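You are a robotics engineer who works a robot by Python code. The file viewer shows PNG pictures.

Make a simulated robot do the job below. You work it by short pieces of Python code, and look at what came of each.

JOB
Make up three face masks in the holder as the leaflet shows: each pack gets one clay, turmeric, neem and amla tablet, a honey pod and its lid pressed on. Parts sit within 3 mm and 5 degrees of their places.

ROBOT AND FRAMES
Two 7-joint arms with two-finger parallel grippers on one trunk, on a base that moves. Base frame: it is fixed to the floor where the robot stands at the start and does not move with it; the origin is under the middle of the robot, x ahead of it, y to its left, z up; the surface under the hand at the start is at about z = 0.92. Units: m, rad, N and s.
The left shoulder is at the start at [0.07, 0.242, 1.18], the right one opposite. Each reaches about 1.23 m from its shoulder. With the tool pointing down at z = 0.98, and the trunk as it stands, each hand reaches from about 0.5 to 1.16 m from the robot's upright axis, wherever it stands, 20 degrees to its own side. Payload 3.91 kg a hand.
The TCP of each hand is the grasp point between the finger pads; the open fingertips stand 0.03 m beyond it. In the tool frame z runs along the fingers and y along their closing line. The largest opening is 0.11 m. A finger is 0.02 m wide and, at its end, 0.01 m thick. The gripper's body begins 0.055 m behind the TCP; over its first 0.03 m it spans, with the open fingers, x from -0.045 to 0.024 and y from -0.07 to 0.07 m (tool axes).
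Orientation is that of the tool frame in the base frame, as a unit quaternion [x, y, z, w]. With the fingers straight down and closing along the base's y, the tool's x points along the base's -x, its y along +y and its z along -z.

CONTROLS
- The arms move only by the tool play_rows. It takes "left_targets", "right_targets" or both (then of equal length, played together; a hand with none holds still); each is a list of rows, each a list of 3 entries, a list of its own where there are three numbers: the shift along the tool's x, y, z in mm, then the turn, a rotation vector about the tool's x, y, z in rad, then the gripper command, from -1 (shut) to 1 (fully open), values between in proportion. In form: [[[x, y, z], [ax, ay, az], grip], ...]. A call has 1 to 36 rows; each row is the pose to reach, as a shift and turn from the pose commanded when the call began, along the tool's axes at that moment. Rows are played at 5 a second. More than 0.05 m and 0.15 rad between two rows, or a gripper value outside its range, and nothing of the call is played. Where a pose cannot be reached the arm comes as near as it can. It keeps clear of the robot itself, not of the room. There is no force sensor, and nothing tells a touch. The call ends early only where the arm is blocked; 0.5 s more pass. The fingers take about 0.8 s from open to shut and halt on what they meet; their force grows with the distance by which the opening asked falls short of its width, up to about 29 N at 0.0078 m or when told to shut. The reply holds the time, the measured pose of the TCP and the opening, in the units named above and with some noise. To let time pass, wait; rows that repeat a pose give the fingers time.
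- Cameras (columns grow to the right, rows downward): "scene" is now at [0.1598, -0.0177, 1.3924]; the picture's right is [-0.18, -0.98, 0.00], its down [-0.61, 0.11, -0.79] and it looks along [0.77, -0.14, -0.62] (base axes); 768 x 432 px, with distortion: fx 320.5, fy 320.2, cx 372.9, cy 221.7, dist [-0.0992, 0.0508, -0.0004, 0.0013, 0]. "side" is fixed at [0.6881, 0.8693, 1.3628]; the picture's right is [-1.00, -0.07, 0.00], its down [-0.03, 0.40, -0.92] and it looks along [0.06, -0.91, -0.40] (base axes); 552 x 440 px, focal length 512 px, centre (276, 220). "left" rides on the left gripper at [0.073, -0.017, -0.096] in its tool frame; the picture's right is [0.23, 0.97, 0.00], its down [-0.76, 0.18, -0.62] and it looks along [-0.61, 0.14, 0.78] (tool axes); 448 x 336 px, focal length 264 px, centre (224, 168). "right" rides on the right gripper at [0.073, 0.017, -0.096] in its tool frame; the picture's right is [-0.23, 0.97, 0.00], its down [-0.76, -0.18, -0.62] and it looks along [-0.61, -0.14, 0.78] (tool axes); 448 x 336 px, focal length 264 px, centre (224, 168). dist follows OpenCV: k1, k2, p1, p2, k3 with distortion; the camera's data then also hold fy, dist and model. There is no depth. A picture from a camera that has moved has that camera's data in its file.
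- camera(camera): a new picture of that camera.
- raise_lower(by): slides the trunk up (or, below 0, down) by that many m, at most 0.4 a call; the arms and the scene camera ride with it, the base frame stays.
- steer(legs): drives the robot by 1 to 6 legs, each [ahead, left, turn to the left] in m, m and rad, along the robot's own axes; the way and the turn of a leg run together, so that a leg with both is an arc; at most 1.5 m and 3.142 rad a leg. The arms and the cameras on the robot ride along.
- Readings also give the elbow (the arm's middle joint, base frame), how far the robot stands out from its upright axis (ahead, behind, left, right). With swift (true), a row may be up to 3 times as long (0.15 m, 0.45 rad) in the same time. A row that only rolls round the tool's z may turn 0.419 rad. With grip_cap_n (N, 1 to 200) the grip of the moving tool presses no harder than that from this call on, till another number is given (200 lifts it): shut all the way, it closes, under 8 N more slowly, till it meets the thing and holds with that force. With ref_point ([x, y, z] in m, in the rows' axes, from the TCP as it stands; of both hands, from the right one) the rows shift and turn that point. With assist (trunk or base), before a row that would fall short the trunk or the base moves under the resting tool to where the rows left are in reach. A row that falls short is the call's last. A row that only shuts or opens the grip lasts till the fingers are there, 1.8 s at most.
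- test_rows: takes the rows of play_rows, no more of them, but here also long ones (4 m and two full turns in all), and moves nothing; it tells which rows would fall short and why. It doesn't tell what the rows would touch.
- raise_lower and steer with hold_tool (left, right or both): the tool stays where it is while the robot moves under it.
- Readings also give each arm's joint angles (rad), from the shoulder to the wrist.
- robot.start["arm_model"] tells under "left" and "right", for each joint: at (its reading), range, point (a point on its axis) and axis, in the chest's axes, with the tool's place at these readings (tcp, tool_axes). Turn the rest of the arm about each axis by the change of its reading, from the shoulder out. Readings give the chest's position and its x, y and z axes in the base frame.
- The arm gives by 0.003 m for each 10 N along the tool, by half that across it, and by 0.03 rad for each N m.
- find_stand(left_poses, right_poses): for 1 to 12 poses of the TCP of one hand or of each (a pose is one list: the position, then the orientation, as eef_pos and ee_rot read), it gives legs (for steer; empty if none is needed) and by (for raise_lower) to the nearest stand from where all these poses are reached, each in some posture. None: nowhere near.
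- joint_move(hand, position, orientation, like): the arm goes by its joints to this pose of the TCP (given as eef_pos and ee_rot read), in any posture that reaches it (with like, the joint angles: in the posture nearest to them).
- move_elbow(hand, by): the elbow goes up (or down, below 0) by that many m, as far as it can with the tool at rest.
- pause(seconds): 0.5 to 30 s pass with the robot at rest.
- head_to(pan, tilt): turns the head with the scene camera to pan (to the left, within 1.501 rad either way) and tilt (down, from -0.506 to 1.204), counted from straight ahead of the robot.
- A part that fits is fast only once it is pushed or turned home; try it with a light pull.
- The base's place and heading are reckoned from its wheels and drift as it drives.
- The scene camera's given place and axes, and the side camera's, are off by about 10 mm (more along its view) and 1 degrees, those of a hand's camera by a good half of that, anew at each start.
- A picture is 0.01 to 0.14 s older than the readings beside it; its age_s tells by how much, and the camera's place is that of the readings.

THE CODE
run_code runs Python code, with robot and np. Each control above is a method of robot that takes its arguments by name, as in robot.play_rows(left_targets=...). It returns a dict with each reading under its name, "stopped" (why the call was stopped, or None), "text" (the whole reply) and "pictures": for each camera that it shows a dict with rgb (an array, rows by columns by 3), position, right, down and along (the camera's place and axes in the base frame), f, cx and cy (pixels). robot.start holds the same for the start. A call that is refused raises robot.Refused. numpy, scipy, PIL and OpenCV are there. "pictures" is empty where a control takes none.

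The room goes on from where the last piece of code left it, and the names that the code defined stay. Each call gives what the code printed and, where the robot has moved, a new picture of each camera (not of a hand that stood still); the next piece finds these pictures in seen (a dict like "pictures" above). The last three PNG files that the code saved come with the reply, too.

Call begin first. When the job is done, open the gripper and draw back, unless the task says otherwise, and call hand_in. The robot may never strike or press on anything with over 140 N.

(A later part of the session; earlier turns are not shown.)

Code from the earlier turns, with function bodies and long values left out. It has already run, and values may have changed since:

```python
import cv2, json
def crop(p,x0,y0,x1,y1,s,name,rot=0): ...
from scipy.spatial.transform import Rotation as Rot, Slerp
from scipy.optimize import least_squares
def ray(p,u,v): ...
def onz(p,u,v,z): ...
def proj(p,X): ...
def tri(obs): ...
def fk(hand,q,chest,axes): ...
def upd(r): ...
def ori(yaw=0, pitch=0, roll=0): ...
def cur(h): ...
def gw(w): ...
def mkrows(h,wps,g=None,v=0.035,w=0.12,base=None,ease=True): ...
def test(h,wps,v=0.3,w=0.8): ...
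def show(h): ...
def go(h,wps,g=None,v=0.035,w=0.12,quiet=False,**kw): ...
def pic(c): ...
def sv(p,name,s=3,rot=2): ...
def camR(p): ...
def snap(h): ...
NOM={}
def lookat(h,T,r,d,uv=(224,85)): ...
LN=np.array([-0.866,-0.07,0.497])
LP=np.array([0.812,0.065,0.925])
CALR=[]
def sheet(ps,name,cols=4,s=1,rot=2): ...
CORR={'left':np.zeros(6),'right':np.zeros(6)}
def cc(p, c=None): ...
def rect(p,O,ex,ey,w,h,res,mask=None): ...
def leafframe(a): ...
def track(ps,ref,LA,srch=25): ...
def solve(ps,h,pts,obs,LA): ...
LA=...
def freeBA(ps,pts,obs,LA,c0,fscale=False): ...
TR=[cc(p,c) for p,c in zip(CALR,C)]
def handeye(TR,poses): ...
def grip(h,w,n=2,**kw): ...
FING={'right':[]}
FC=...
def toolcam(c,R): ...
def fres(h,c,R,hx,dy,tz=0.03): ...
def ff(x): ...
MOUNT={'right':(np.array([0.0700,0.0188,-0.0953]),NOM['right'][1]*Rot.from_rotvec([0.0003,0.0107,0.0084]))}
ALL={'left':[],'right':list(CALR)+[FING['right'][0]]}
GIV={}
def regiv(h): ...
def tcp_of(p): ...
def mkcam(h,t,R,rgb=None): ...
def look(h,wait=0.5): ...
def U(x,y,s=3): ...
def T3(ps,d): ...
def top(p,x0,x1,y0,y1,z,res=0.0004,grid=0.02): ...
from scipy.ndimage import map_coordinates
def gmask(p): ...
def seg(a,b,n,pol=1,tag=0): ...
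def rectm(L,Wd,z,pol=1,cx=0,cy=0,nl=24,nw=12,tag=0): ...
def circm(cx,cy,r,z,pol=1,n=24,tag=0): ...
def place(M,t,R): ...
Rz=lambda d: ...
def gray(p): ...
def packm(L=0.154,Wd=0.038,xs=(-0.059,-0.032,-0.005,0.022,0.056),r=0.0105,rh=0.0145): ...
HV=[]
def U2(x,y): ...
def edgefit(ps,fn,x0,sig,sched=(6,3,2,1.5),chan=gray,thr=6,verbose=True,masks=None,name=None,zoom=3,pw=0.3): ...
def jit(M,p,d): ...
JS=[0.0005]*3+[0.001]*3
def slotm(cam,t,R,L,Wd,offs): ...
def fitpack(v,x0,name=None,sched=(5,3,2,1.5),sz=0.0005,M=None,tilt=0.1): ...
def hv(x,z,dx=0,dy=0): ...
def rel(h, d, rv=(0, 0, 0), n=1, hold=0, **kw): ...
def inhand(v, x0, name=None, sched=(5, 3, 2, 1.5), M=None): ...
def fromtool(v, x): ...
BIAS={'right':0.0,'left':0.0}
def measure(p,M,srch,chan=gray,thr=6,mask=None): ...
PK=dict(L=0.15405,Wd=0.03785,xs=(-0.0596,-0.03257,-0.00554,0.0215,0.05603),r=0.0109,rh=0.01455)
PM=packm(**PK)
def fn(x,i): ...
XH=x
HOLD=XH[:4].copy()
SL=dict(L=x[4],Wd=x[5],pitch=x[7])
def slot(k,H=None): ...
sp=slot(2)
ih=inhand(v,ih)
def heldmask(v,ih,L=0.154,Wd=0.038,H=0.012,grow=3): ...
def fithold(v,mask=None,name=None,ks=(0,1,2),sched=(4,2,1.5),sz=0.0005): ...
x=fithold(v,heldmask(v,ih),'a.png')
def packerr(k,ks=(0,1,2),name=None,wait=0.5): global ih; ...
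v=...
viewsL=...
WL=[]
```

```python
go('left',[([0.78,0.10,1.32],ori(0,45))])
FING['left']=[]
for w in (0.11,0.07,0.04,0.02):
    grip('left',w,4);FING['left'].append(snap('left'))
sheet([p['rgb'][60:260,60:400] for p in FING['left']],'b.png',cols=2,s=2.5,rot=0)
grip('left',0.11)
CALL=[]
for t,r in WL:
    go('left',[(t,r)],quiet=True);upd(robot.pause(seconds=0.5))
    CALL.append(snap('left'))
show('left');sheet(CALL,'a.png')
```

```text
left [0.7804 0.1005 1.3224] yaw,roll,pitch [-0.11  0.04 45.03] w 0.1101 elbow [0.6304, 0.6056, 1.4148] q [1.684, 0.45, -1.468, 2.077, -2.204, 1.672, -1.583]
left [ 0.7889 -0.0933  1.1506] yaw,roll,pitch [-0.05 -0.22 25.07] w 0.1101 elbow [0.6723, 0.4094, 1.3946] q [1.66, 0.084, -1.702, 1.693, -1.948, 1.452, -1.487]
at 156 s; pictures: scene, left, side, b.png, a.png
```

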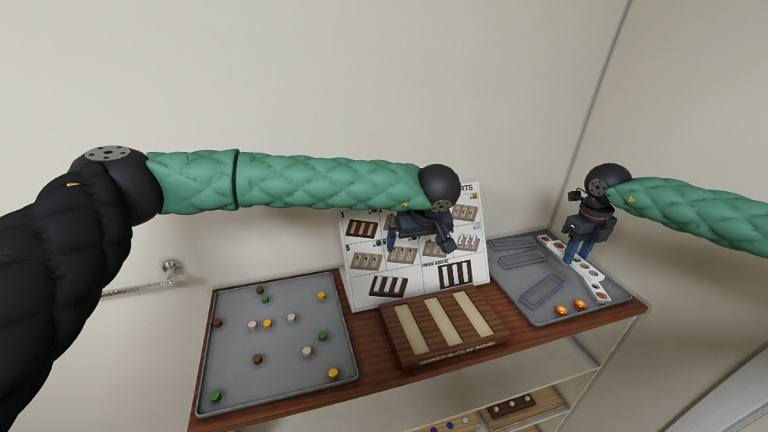

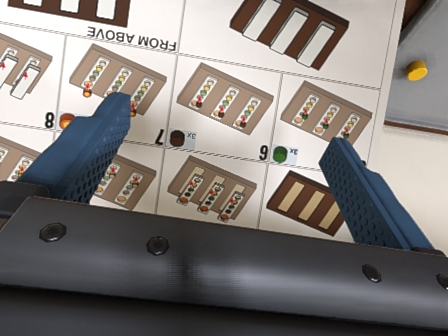

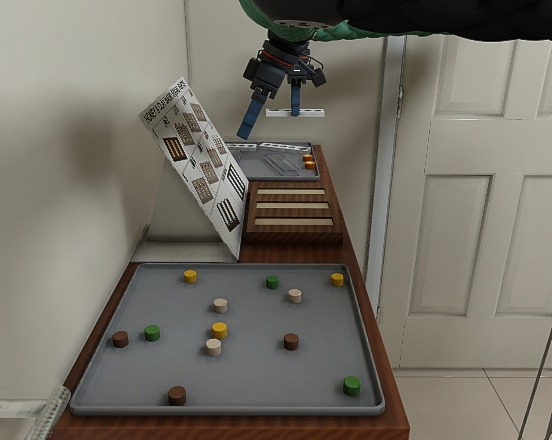

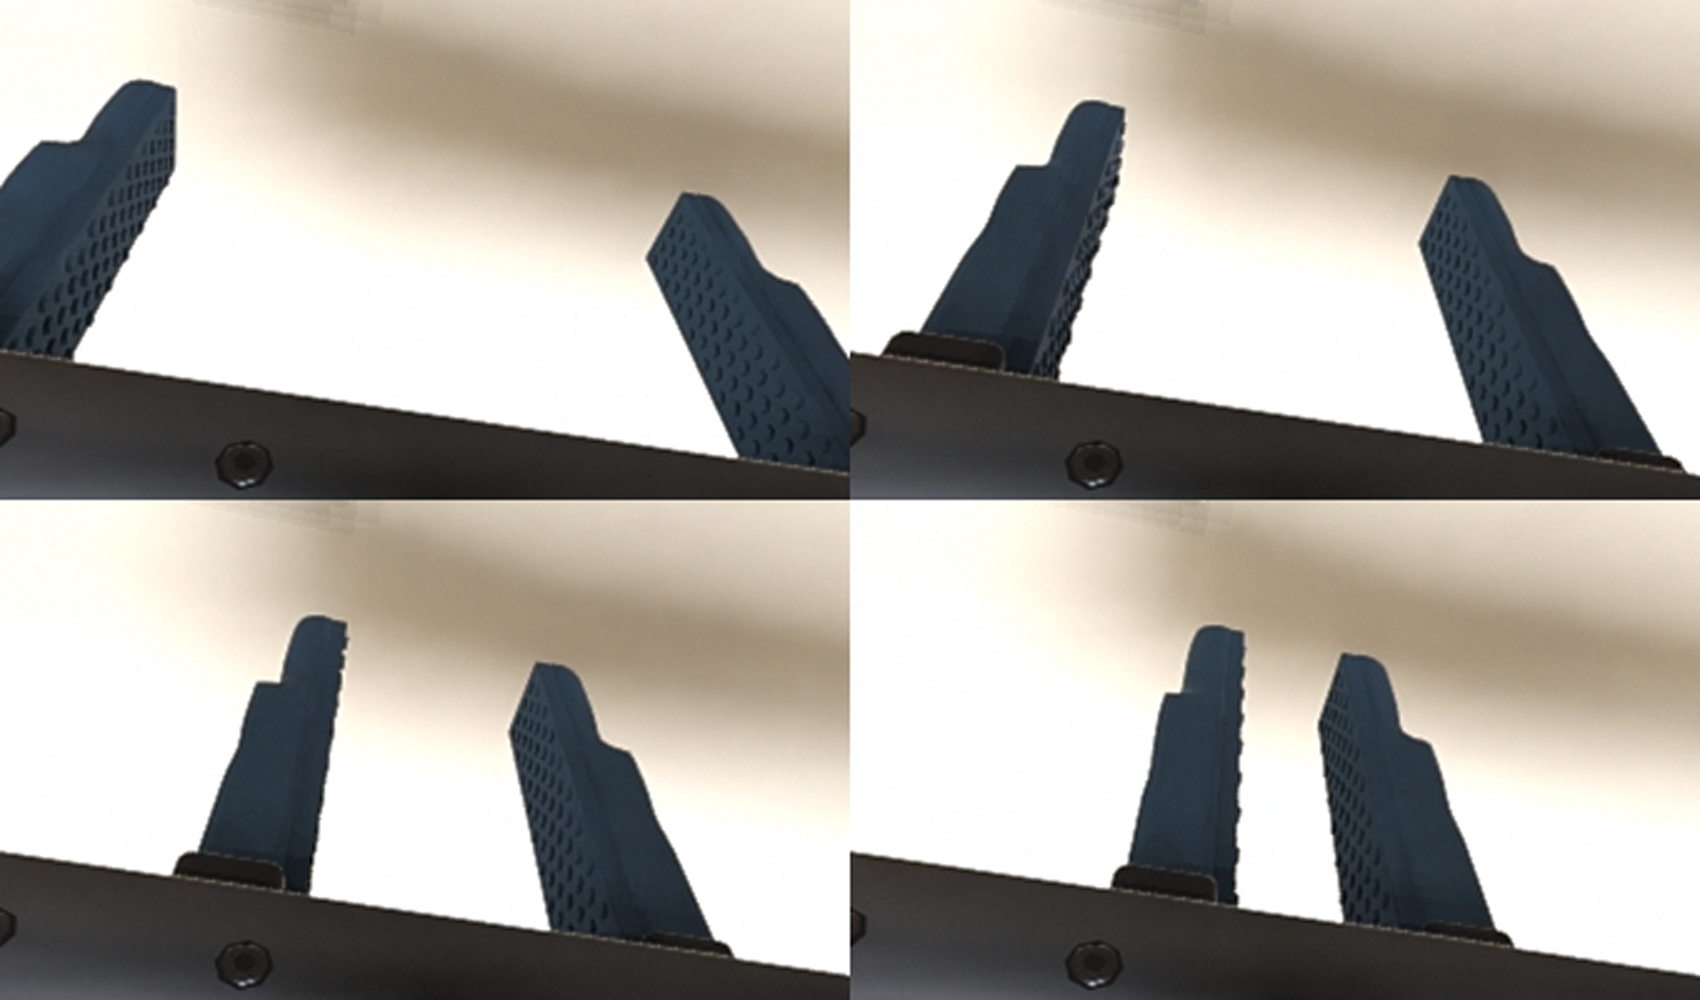

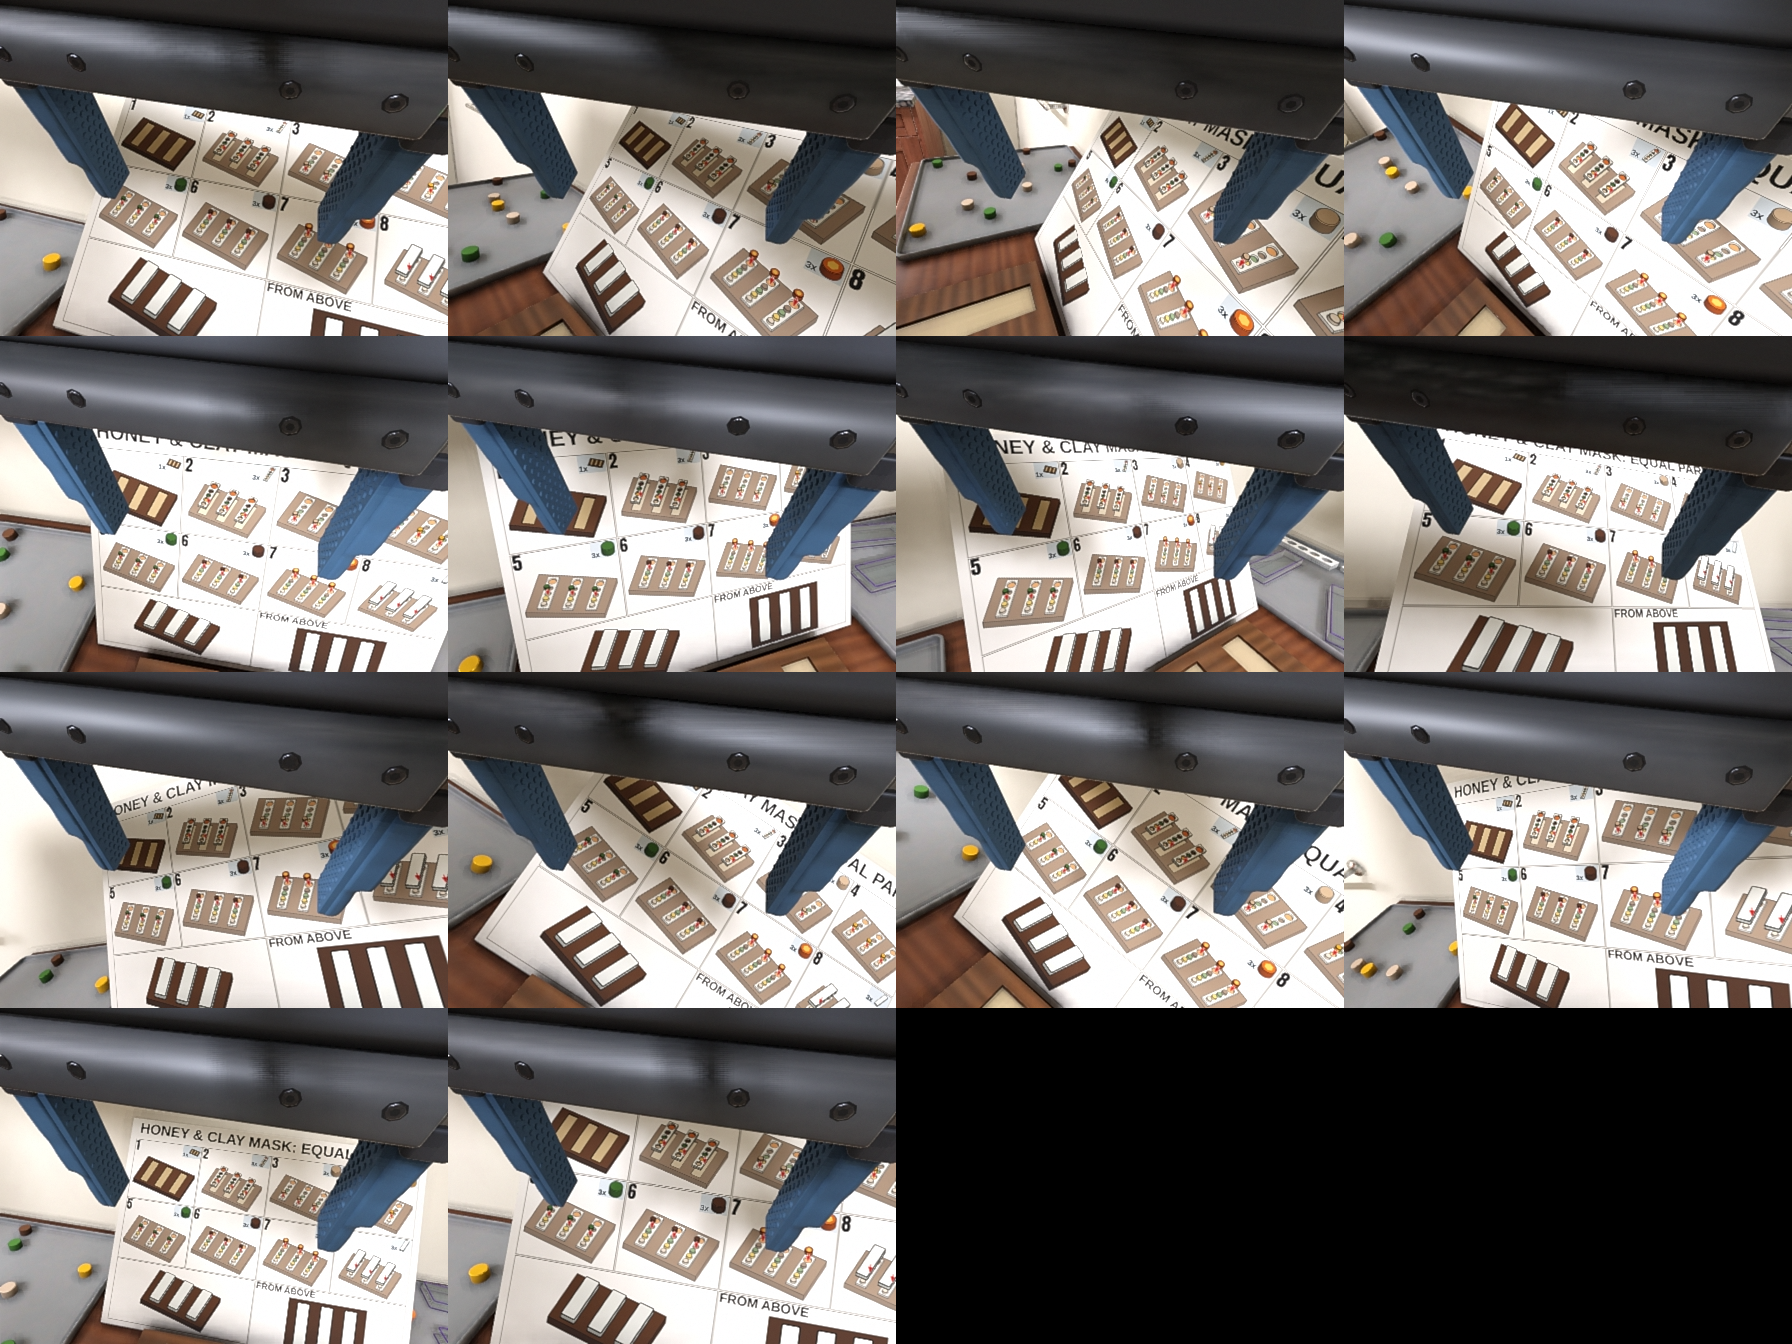

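```python
for it,sr in enumerate((25,10)):
    pts,obs=track(CALL,CALL[12],LA,sr)
    CORR['left'],LA2=solve(CALL,'left',pts,obs,LA)
C=freeBA(CALL,pts,obs,LA2,CORR['left'])
TL=[cc(p,c) for p,c in zip(CALL,C)]
ALL['left']=list(CALL)+[FING['left'][0]];regiv('left');print(GIV['left'][0])
FC['left']=[(0.1101,-1,1,176,89),(0.1101,-1,-1,175.5,169),(0.1101,1,1,684,192),(0.1101,1,-1,645.5,258),
(0.07,-1,1,276,108),(0.07,1,1,601.5,175),(0.07,1,-1,568,244),(0.04,-1,1,347,123),(0.04,1,1,536.5,162),(0.04,1,-1,508.5,233),(0.02,-1,1,394.5,132.5),(0.02,1,1,492.5,153),(0.02,1,-1,467.5,224)]
FC['left']=[((FING['left'][[0.1101,0.07,0.04,0.02].index(a[0])]['w'],)+a[1:]) for a in FC['left']]
def joint(h,TR,ps,wf):
    poses=[tcp_of(p) for p in ps]
    def f(x):
        r=[];G=Rot.from_rotvec(x[6:9]);Rm=NOM[h][1]*Rot.from_rotvec(x[3:6])
        for q,(t,R) in zip(TR,poses):
            pc=G.apply(q['position']-[0.8,-0.15,1.1])*(1+x[12])+[0.8,-0.15,1.1]+x[9:12];Rc=G*camR(q)
            r+=list((t+R.apply(x[:3])-pc)/0.0005)+list((R*Rm*Rc.inv()).as_rotvec()/0.001)
        return np.r_[r,wf*fres(h,x[:3],Rm,x[13],x[14])/0.3,(x[13]-0.0095)/0.0003,(x[14]-0.0007)/0.0003]
    o=least_squares(f,np.r_[NOM[h][0],np.zeros(10),0.0095,0.0007],x_scale=0.001)
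    print(h,wf,o.x[:6]*1000,o.x[12:],np.std(o.fun[:6*len(TR)]),np.std(o.fun[6*len(TR):]));return o.x
joint('left',TL,CALL,0);xl=joint('left',TL,CALL,1)
joint('right',TR,CALR,0);xr=joint('right',TR,CALR,1)
MOUNT['left']=(xl[:3],NOM['left'][1]*Rot.from_rotvec(xl[3:6]))
BIAS['left']=0.23
```

```text
n 1021 med 0.7510801220515346 [-0.0048 -0.0018 -0.0086 -0.0064  0.0005  0.0025  0.0706  0.5225  0.0011]
[(72, [-0.54, 0.06]), (68, [1.28, 0.27]), (70, [-0.01, -0.37]), (66, [-0.57, -0.59]), (89, [0.48, 0.49]), (66, [-0.93, -0.25]), (71, [0.35, 0.46]), (75, [0.0, -1.21]), (71, [0.27, -1.23]), (57, [-0.67, 0.77]), (56, [0.45, -0.05]), (79, [0.12, 0.58]), (117, [-0.21, 0.12]), (64, [-0.07, -0.24])]
n 1057 med 0.7314918107032022 [-0.0046 -0.0018 -0.008  -0.0056  0.0003  0.0017  0.0714  0.5221  0.001 ]
[(77, [-0.49, 0.06]), (70, [1.27, 0.23]), (71, [0.01, -0.4]), (69, [-0.54, -0.62]), (93, [0.47, 0.54]), (71, [-0.94, -0.25]), (76, [0.34, 0.46]), (76, [-0.01, -1.23]), (75, [0.27, -1.27]), (58, [-0.67, 0.76]), (57, [0.44, -0.02]), (81, [0.12, 0.58]), (116, [-0.23, 0.15]), (67, [-0.06, -0.27])]
med 0.06802237655543596 [-0.  0.]
[ 0.0726 -0.0171 -0.0952]
left 0 [ 73.5792 -21.8164 -99.2827   0.2327  -4.4739   4.1024] [-0.0084  0.0095  0.0007] 0.9126876129483483 0.0
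left 1 [ 72.8565 -21.8989 -97.3789   0.1549  -4.4185   4.0614] [-0.0142  0.0096  0.0009] 0.9288622477103583 0.6347499570141082
right 0 [ 70.3103  18.5936 -95.7174   0.3865  11.4573   8.2775] [-0.025   0.0095  0.0007] 1.0277829735880906 0.0
right 1 [ 70.1433  18.7508 -95.4333   0.4026  11.4375   8.2902] [-0.0259  0.0095  0.0007] 1.030273831015942 0.6845238700889771
at 156 s; pictures: none, as the robot has not moved
```

```python
MOUNT['right']=(xr[:3],NOM['right'][1]*Rot.from_rotvec(xr[3:6]))
for yaw,pt in((-86,10),(-75,10),(-65,10),(-86,25)):
    r=ori(yaw,pt);t=lookat('left',slot(2)+[0,0.02,0],r,0.3,(235,110));print(yaw,pt,t,end=' ')
    test('left',[([0.72,-0.05,1.15],ori(-30,10)),(t,r)]);
```

```text
-86 10 [ 0.6858 -0.1375  1.1096] every row is in reach
-75 10 [ 0.6711 -0.1447  1.1096] every row is in reach
-65 10 [ 0.6592 -0.1536  1.1096] every row is in reach
-86 25 [ 0.6831 -0.0988  1.083 ] every row is in reach
at 156 s; pictures: scene, side
```

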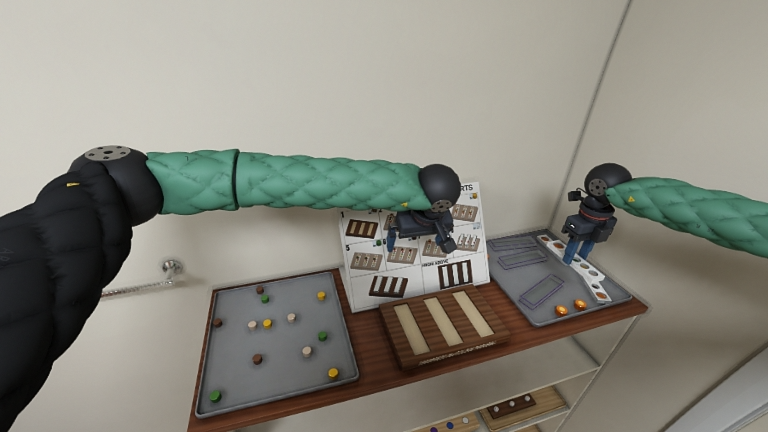

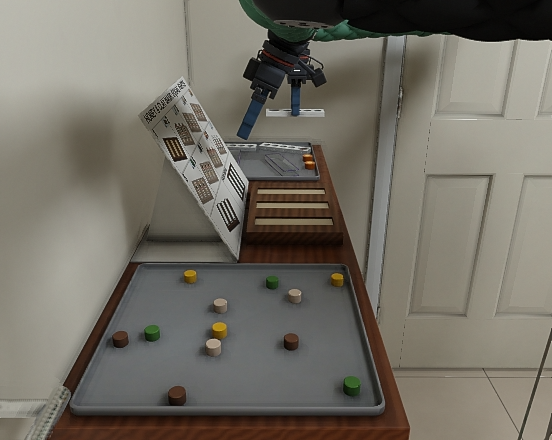

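```python
def obspose(k):
    return slot(k)+Rz(HOLD[3]).apply([-0.012,0.15,0.115]),ori(HOLD[3]-90,25)
go('left',[([0.72,-0.05,1.15],ori(-30,15)),obspose(2)])
OV=look('left');HO=fithold(OV,name='a.png',sched=(6,3,2,1.5));print(HO,HOLD)
sp=slot(2)
go('right',[([sp[0],sp[1],1.05],ori(HOLD[3]-180))],v=0.025)
go('right',[([sp[0],sp[1],1.0],ori(HOLD[3]-180,-0.45))],v=0.012)
e,ang,v=packerr(2)
OV=look('left',0);sv(OV,'b.png')
```

```text
left [ 0.6928 -0.0917  1.0669] yaw,roll,pitch [-85.91   0.1   24.83] w 0.1101 elbow [0.6653, 0.4919, 1.3133] q [1.51, 0.232, -1.709, 1.847, -1.742, 1.007, -2.997]
n 217 med|r| 0.09 inl 212
[ 0.71   -0.1524  0.9494  4.0136 -0.      0.0001] [ 0.7099 -0.1531  0.9491  4.0965]
right [ 0.7173 -0.2367  1.0504] yaw,roll,pitch [-176.33    0.     -0.11] w 0.0375 elbow [0.3434, -0.577, 1.2625] q [1.079, 1.201, -1.21, 2.058, -1.782, 1.557, 0.764]
right [ 0.7166 -0.238   0.9993] yaw,roll,pitch [-175.76   -0.1    -0.35] w 0.0375 elbow [0.3416, -0.5733, 1.2436] q [1.016, 1.19, -1.236, 2.035, -1.847, 1.489, 0.752]
err mm [ 0.53  0.96 27.25] ang [-0.02 -0.72  0.14] H [ 0.32 -1.09  0.03] ih [ -0.18  -0.09 -22.94] [179.87  -0.08  -0.37] 121 79
at 165 s; pictures: scene, right, left, side, a.png, b.png
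```

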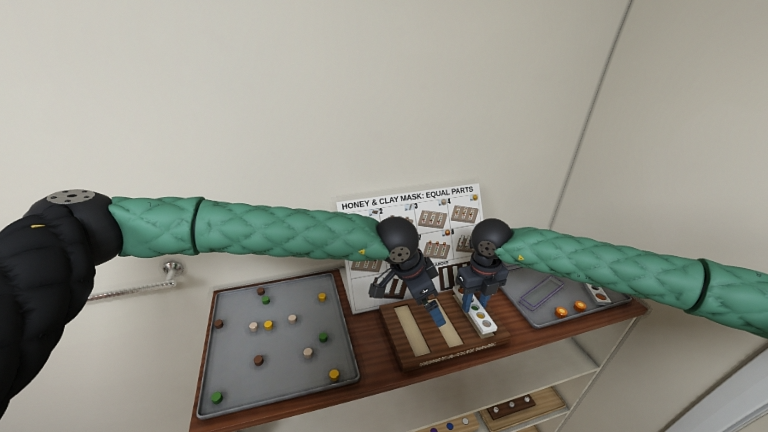

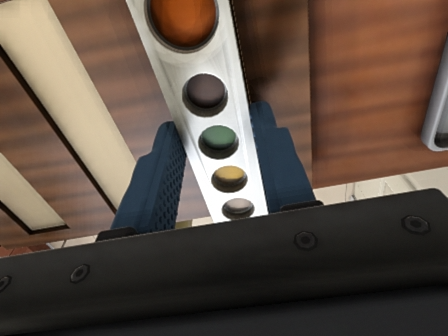

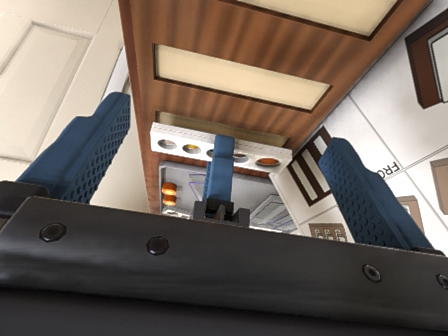

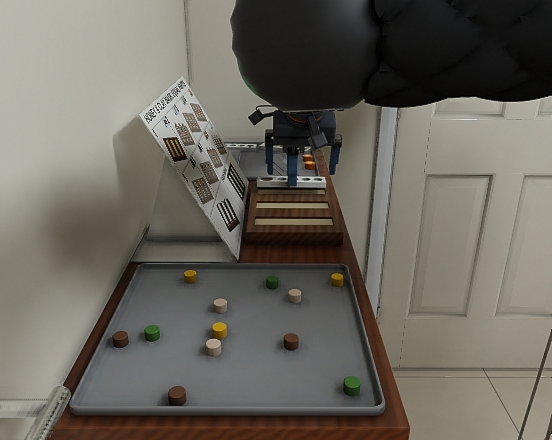

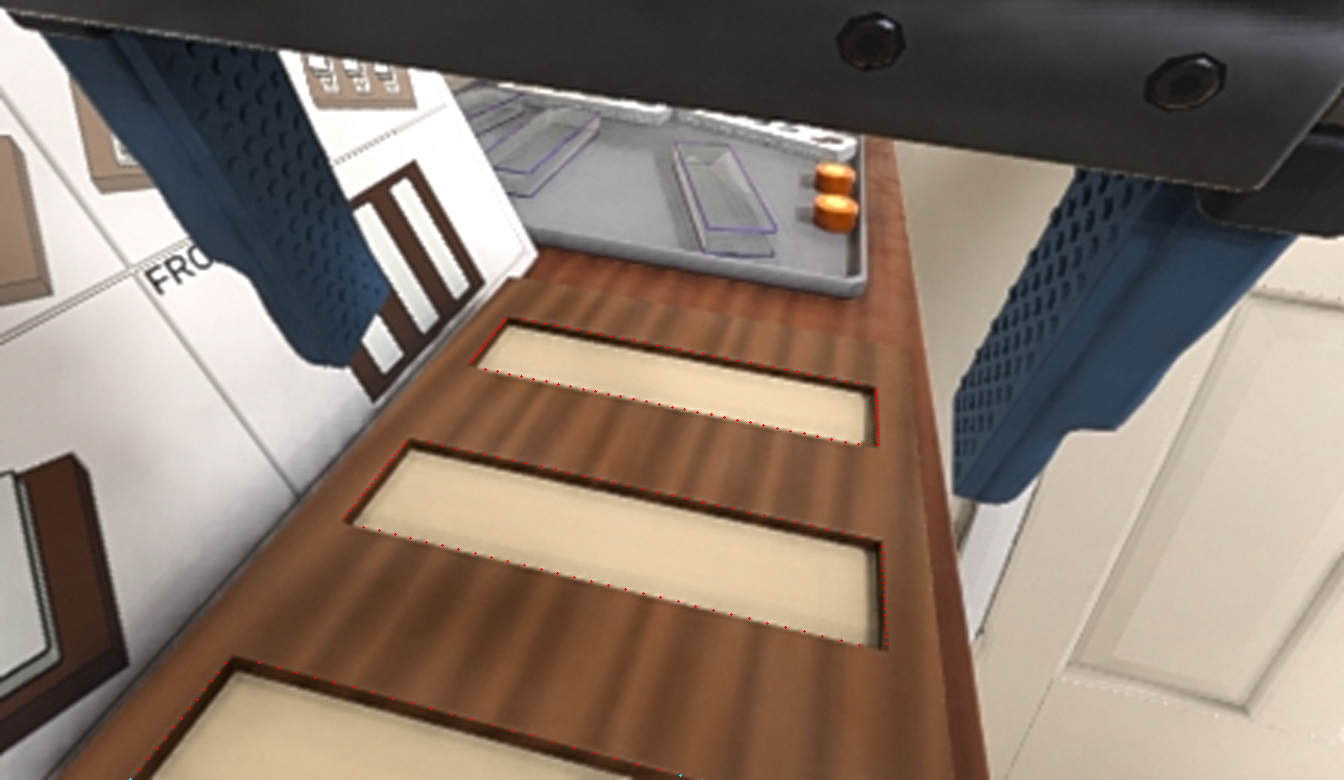

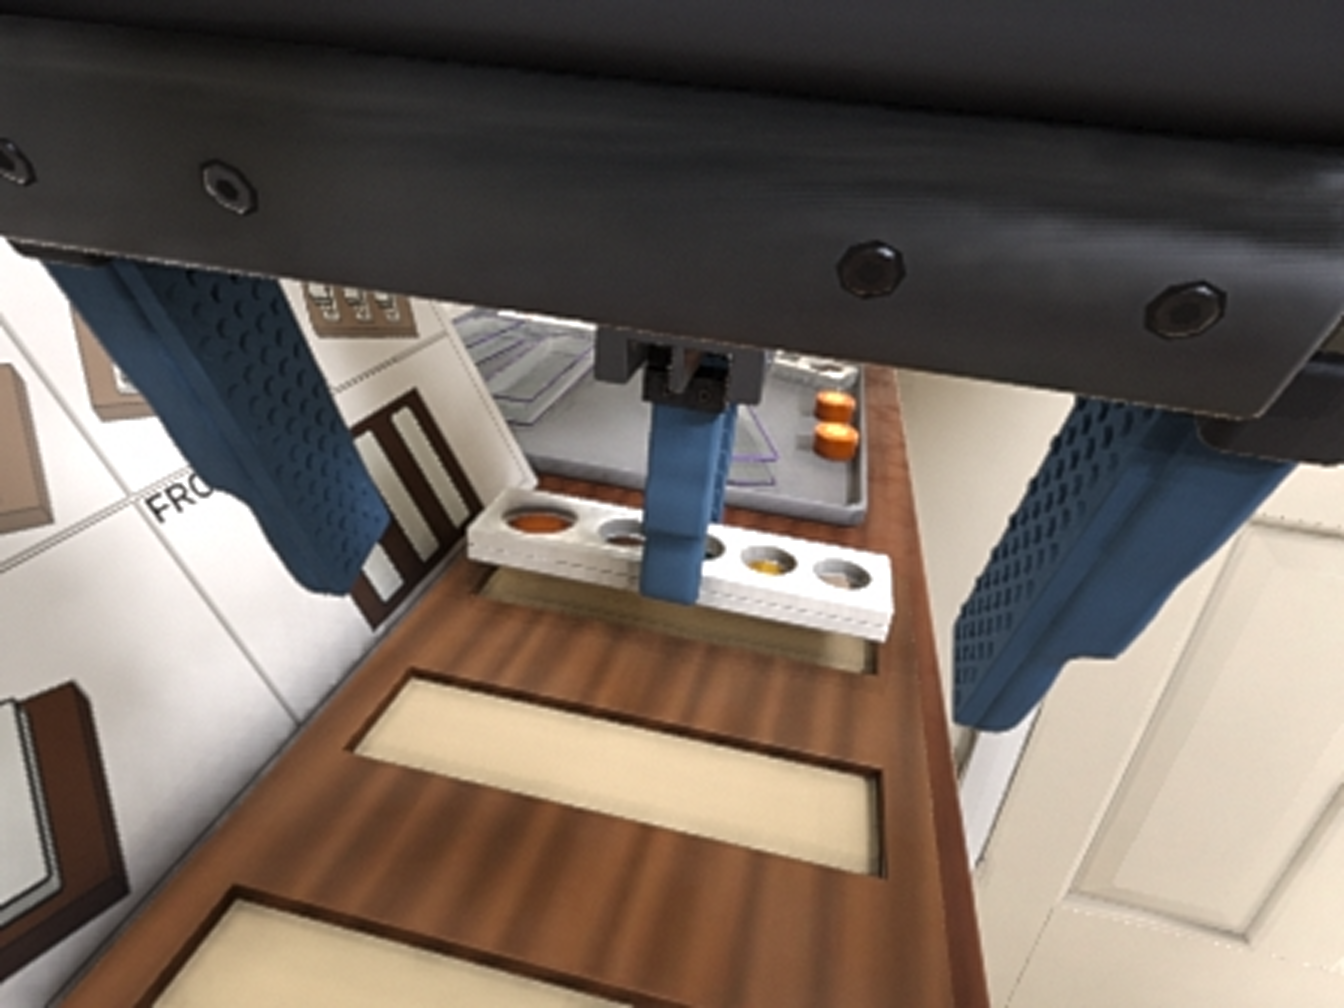

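```python
import io,contextlib
def hullmask(v,X,grow=2):
    m=np.zeros((336,448),np.uint8)
    X=X[((X-v['position'])@v['along'])>0.01]
    if len(X)>2: cv2.fillConvexPoly(m,cv2.convexHull(np.round(np.clip(proj(v,X),-3000,3000)-0.5).astype(np.int32)),255)
    return 255-cv2.dilate(m,np.ones((2*grow+1,2*grow+1)))
def boxpts(t,R,L,Wd,z0,z1): return R.apply(np.array([[x,y,z] for x in(-L/2,L/2) for y in(-Wd/2,Wd/2) for z in(z0,z1)]))+t
def othermask(v,o):
    m=np.full((336,448),255,np.uint8)
    for sg in(-1,1):
        X=np.array([[x,sg*y,z] for x in(-0.0105,0.0105) for y in(o['w']/2-0.0005,o['w']/2+0.014) for z in(-0.06,0.0305)])
        m&=hullmask(v,o['R'].apply(X)+o['t'])
    return m
def hide(v,M,mask):
    uv=proj(v,M[:,:3])-0.5
    return map_coordinates(mask,[uv[:,1],uv[:,0]],order=0,cval=0)==0
def pose6(x): return x[:3],Rz(x[3])*Rot.from_euler('xy',x[4:6],degrees=True)
def to6(t,R):
    e=R.as_euler('ZYX',degrees=True);return np.r_[t,e[0],e[2],e[1]]
SEAT={}   # slot -> pose6 of seated pack
def refmodel(v,excl=None):
    Ms=[]
    for k in range(3):
        if k in SEAT: Ms.append(place(PM,*pose6(SEAT[k])))
        else: Ms.append(slotm(v,slot(k),Rz(HOLD[3]),SL['L'],SL['Wd'],[0]))
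    return np.vstack(Ms)
def sidebottom(v,t,R,H=0.012):
    M=place(rectm(PK['L'],PK['Wd'],-H,1),t,R);nrm=np.cross(M[:,3:6],[0,0,1.])
    d=v['position']-M[:,:3];vis=(d*nrm).sum(1)/d[:,2]
    return vis>0.2
def stereo(k,name=None,wait=0.5,fitH=False):
    global ih,PH
    v=look('right',wait);o=look('left',0)
    with contextlib.redirect_stdout(io.StringIO()):
        ih=inhand(v,ih,sched=(3,1.5))
    t,R=fromtool(v,ih);vs=[v,o];refs=[]
    for q in vs:
        M=refmodel(q);refs.append(M[~hide(q,M,hullmask(q,boxpts(t,R,0.156,0.04,0,-0.012),3))])
    sb=sidebottom(o,t,R);sb&=(t[2]-0.012>HOLD[2]+0.001)
    def fn(x,i):
        M=PM if i==0 else np.vstack([PM,rectm(PK['L'],PK['Wd'],-x[18],1)[sb]])
        return jit(np.vstack([place(M,*pose6(x)),refs[i]]),vs[i],x[6+6*i:12+6*i])
    x=edgefit(vs,fn,np.r_[to6(t,R),np.zeros(12),PH],np.r_[[0.003]*3,[2]*3,JS*2,0.002 if fitH else 0],sched=(3,2,1.5),pw=1,name=name,masks=[None,othermask(o,v)],verbose=False)
    t,R=pose6(x);e=t-slot(k);ang=(Rz(HOLD[3]).inv()*R).as_rotvec(degrees=True)
    if fitH: print('H',x[18])
    print('err mm',np.round(Rz(HOLD[3]).inv().apply(e)*1000,2),'ang',np.round(ang,2),'ih',np.round(ih[:3]*1000,2),np.round(ih[3:],2),'jit',np.round(x[6:9]*1000,1),np.round(x[12:15]*1000,1),edgefit.q)
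    return e,ang,x
PH=0.012
e,ang,x=stereo(2,'a.png',0,True)
```

```text
H 0.012045004665847386
err mm [ 0.27  0.46 27.81] ang [-0.2  -0.62 -0.03] ih [ -0.18  -0.09 -22.92] [179.87  -0.05  -0.37] jit [ 0.1 -0.4 -0.6] [0.2 0.8 0.1] (525, 0.15712994693577453, 481)
at 165 s; pictures: a.png
```

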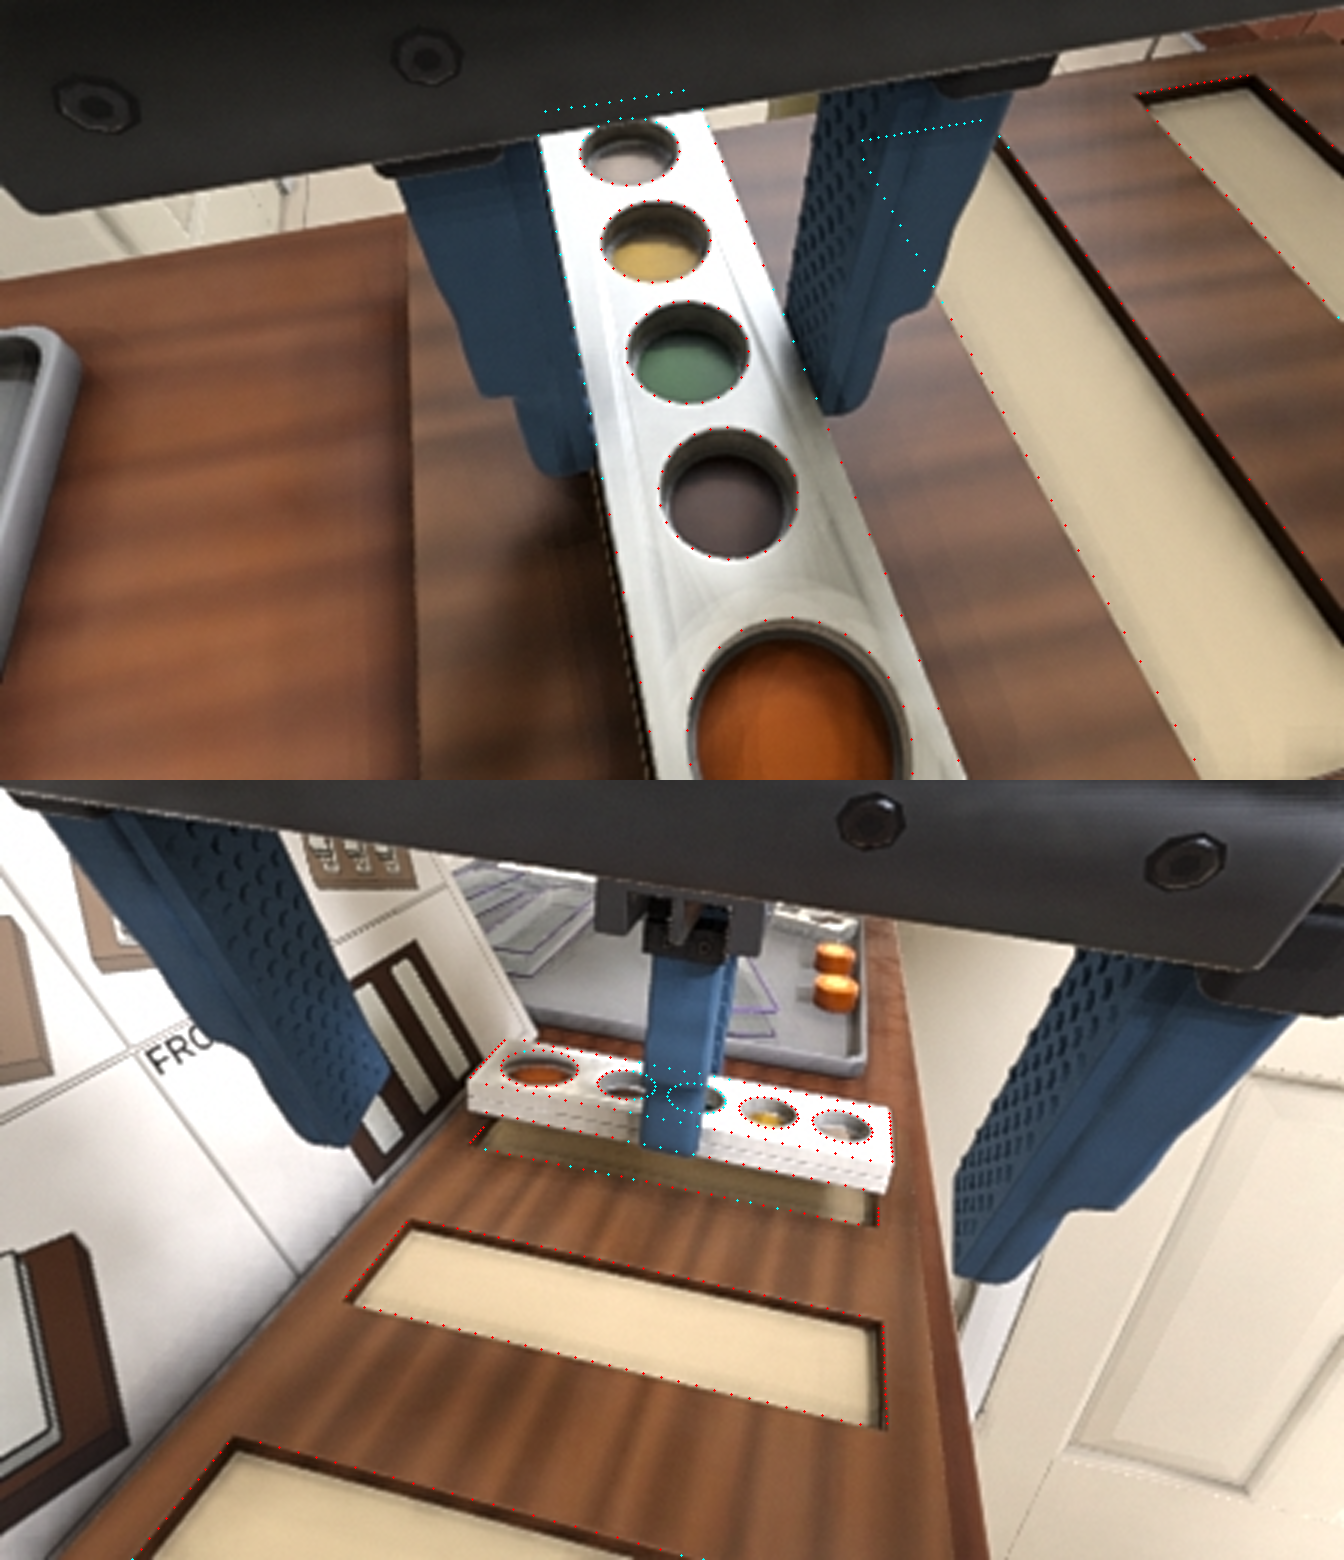

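```python
def corr(h,e,ang,ztar,g=1.0,n=2):
    d=-np.array(e)*g;d[2]=ztar-e[2]
    rel(h,d,-Rz(HOLD[3]).apply(ang)*g,n=n)
corr('right',e,ang,0.019);e,ang,x=stereo(2)
corr('right',e,ang,0.0145);e,ang,x=stereo(2,'a.png')
```

```text
err mm [-0.66  0.36 20.  ] ang [ 0.07 -0.17  0.05] ih [ -0.16  -0.11 -22.94] [179.85  -0.06  -0.34] jit [-0.   0.2 -0.7] [0.2 0.4 0.1] (477, 0.17284471078470223, 444)
err mm [ 1.07 -0.64 14.1 ] ang [ 0.23 -0.11  0.04] ih [ -0.16  -0.11 -22.98] [179.9   -0.07  -0.34] jit [ 0.2  0.1 -0.1] [0.2 0.4 0.1] (472, 0.15867402035622988, 440)
at 167 s; pictures: scene, right, side, a.png
```

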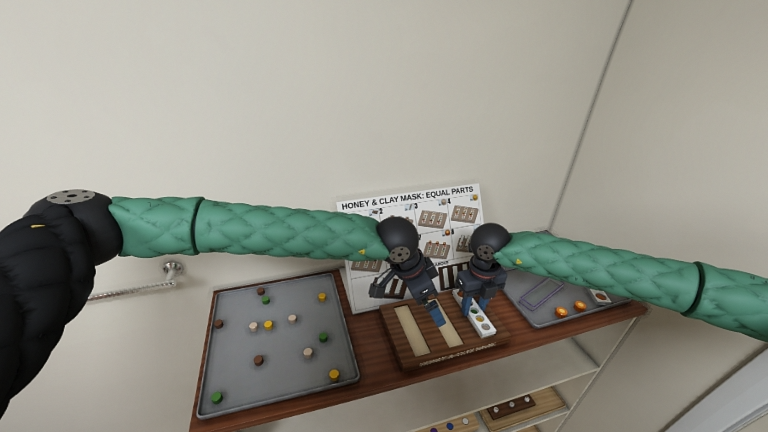

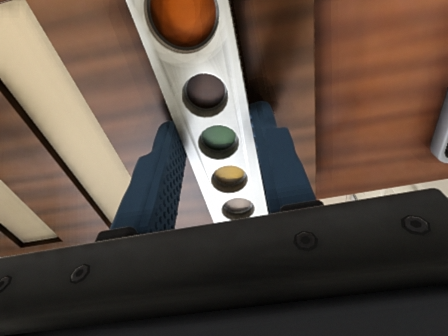

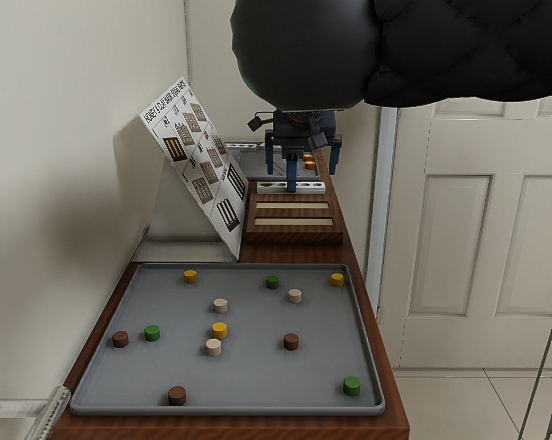

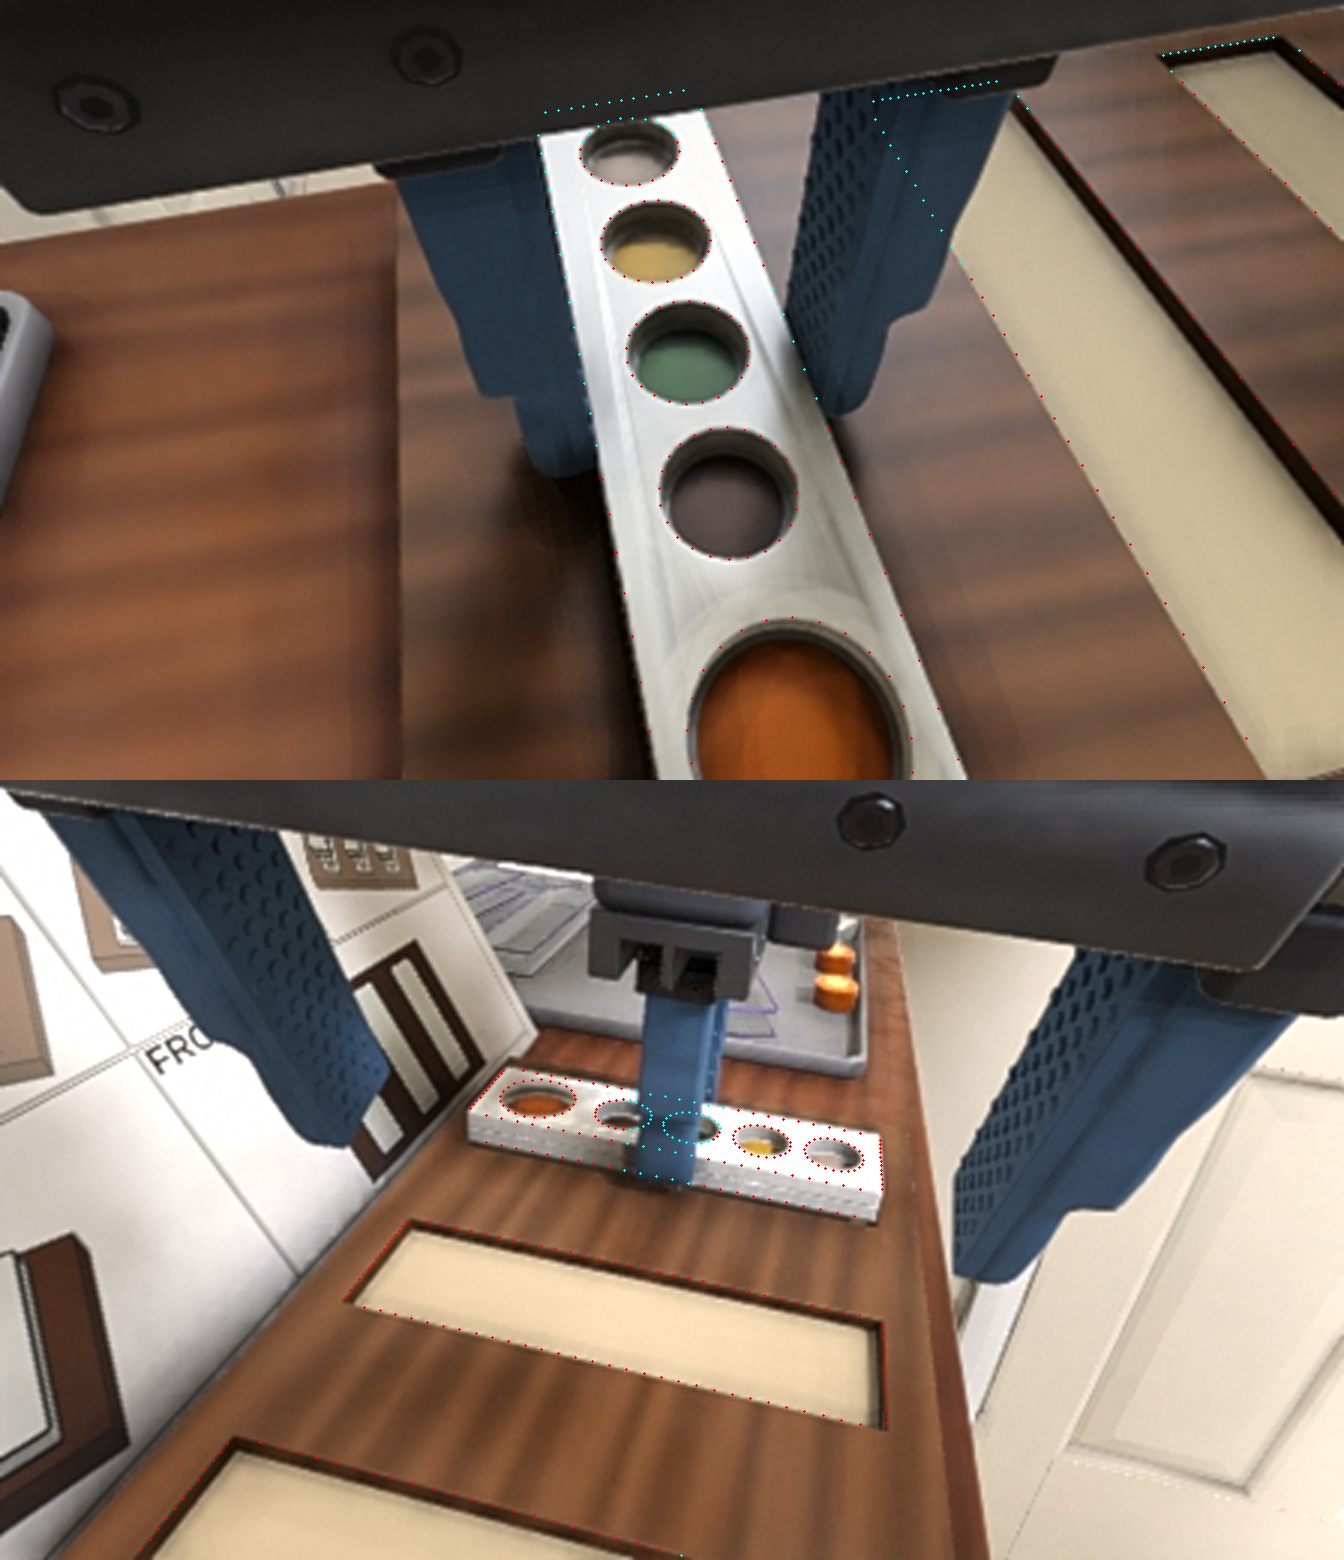

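```python
for it in range(8):
    eh=Rz(HOLD[3]).inv().apply(e)
    if abs(eh[0])<0.00035 and abs(eh[1])<0.0004: break
    corr('right',e,ang*0,e[2]-0.5*(e[2]-0.0135),0.7,1);e,ang,x=stereo(2)
```

```text
err mm [ 0.55 -0.27 13.29] ang [ 0.31 -0.06  0.06] ih [ -0.18  -0.09 -22.92] [179.88  -0.02  -0.38] jit [ 0.2  0.1 -0.5] [0.2 0.4 0.2] (450, 0.1490153749539515, 436)
err mm [ 0.04  1.18 13.32] ang [ 0.15 -0.08  0.06] ih [ -0.17  -0.11 -22.93] [179.87   0.01  -0.35] jit [ 0.1 -0.3 -1.2] [0.2 0.3 0.2] (451, 0.16764458474247948, 420)
err mm [ 0.12  0.52 14.5 ] ang [ 0.25 -0.16  0.  ] ih [ -0.18  -0.09 -22.93] [179.88  -0.04  -0.38] jit [ 0.  -0.1 -1.3] [0.2 0.4 0.2] (449, 0.18875705783932367, 420)
err mm [ 0.13  0.49 14.54] ang [ 0.3  -0.11  0.01] ih [ -0.18  -0.09 -22.92] [179.88  -0.1   -0.39] jit [ 0.  -0.  -1.3] [0.2 0.3 0.2] (449, 0.1820481489983849, 427)
err mm [-0.6  -0.15 13.63] ang [ 0.36 -0.01  0.07] ih [ -0.18  -0.1  -22.94] [179.9   -0.12  -0.35] jit [ 0.1  0.3 -0.6] [0.2 0.3 0.2] (451, 0.16466343902488778, 437)
err mm [-0.31  0.01 12.67] ang [ 0.14 -0.04  0.07] ih [ -0.18  -0.09 -22.91] [179.87  -0.01  -0.37] jit [ 0.3  0.4 -0.6] [0.2 0.3 0.2] (449, 0.1792706740688976, 437)
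at 173 s; pictures: scene, side
```

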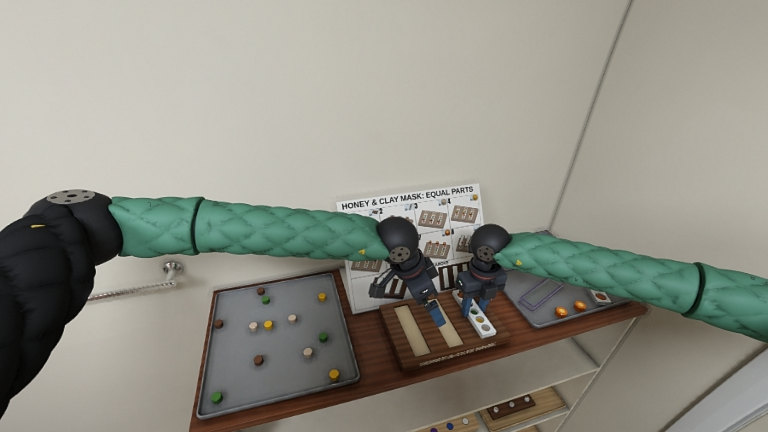

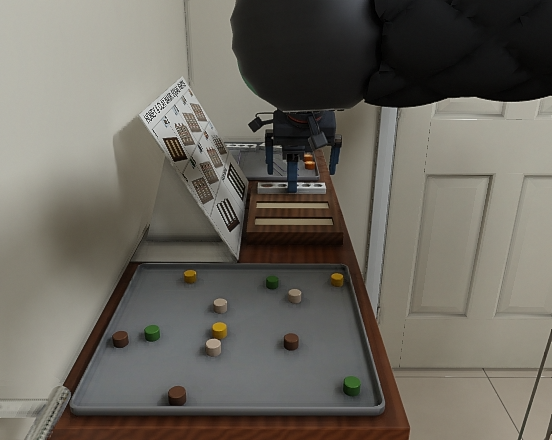

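```python
rel('right',[0.0002,0,-0.003],n=2);e,ang,x=stereo(2,'a.png')
```

```text
err mm [ 0.03  0.07 10.25] ang [ 0.31 -0.14  0.07] ih [ -0.19  -0.09 -22.92] [179.89  -0.05  -0.37] jit [ 0.3 -0.1 -0.9] [0.2 0.3 0.2] (445, 0.17154590175753479, 421)
at 174 s; pictures: scene, side, a.png
```

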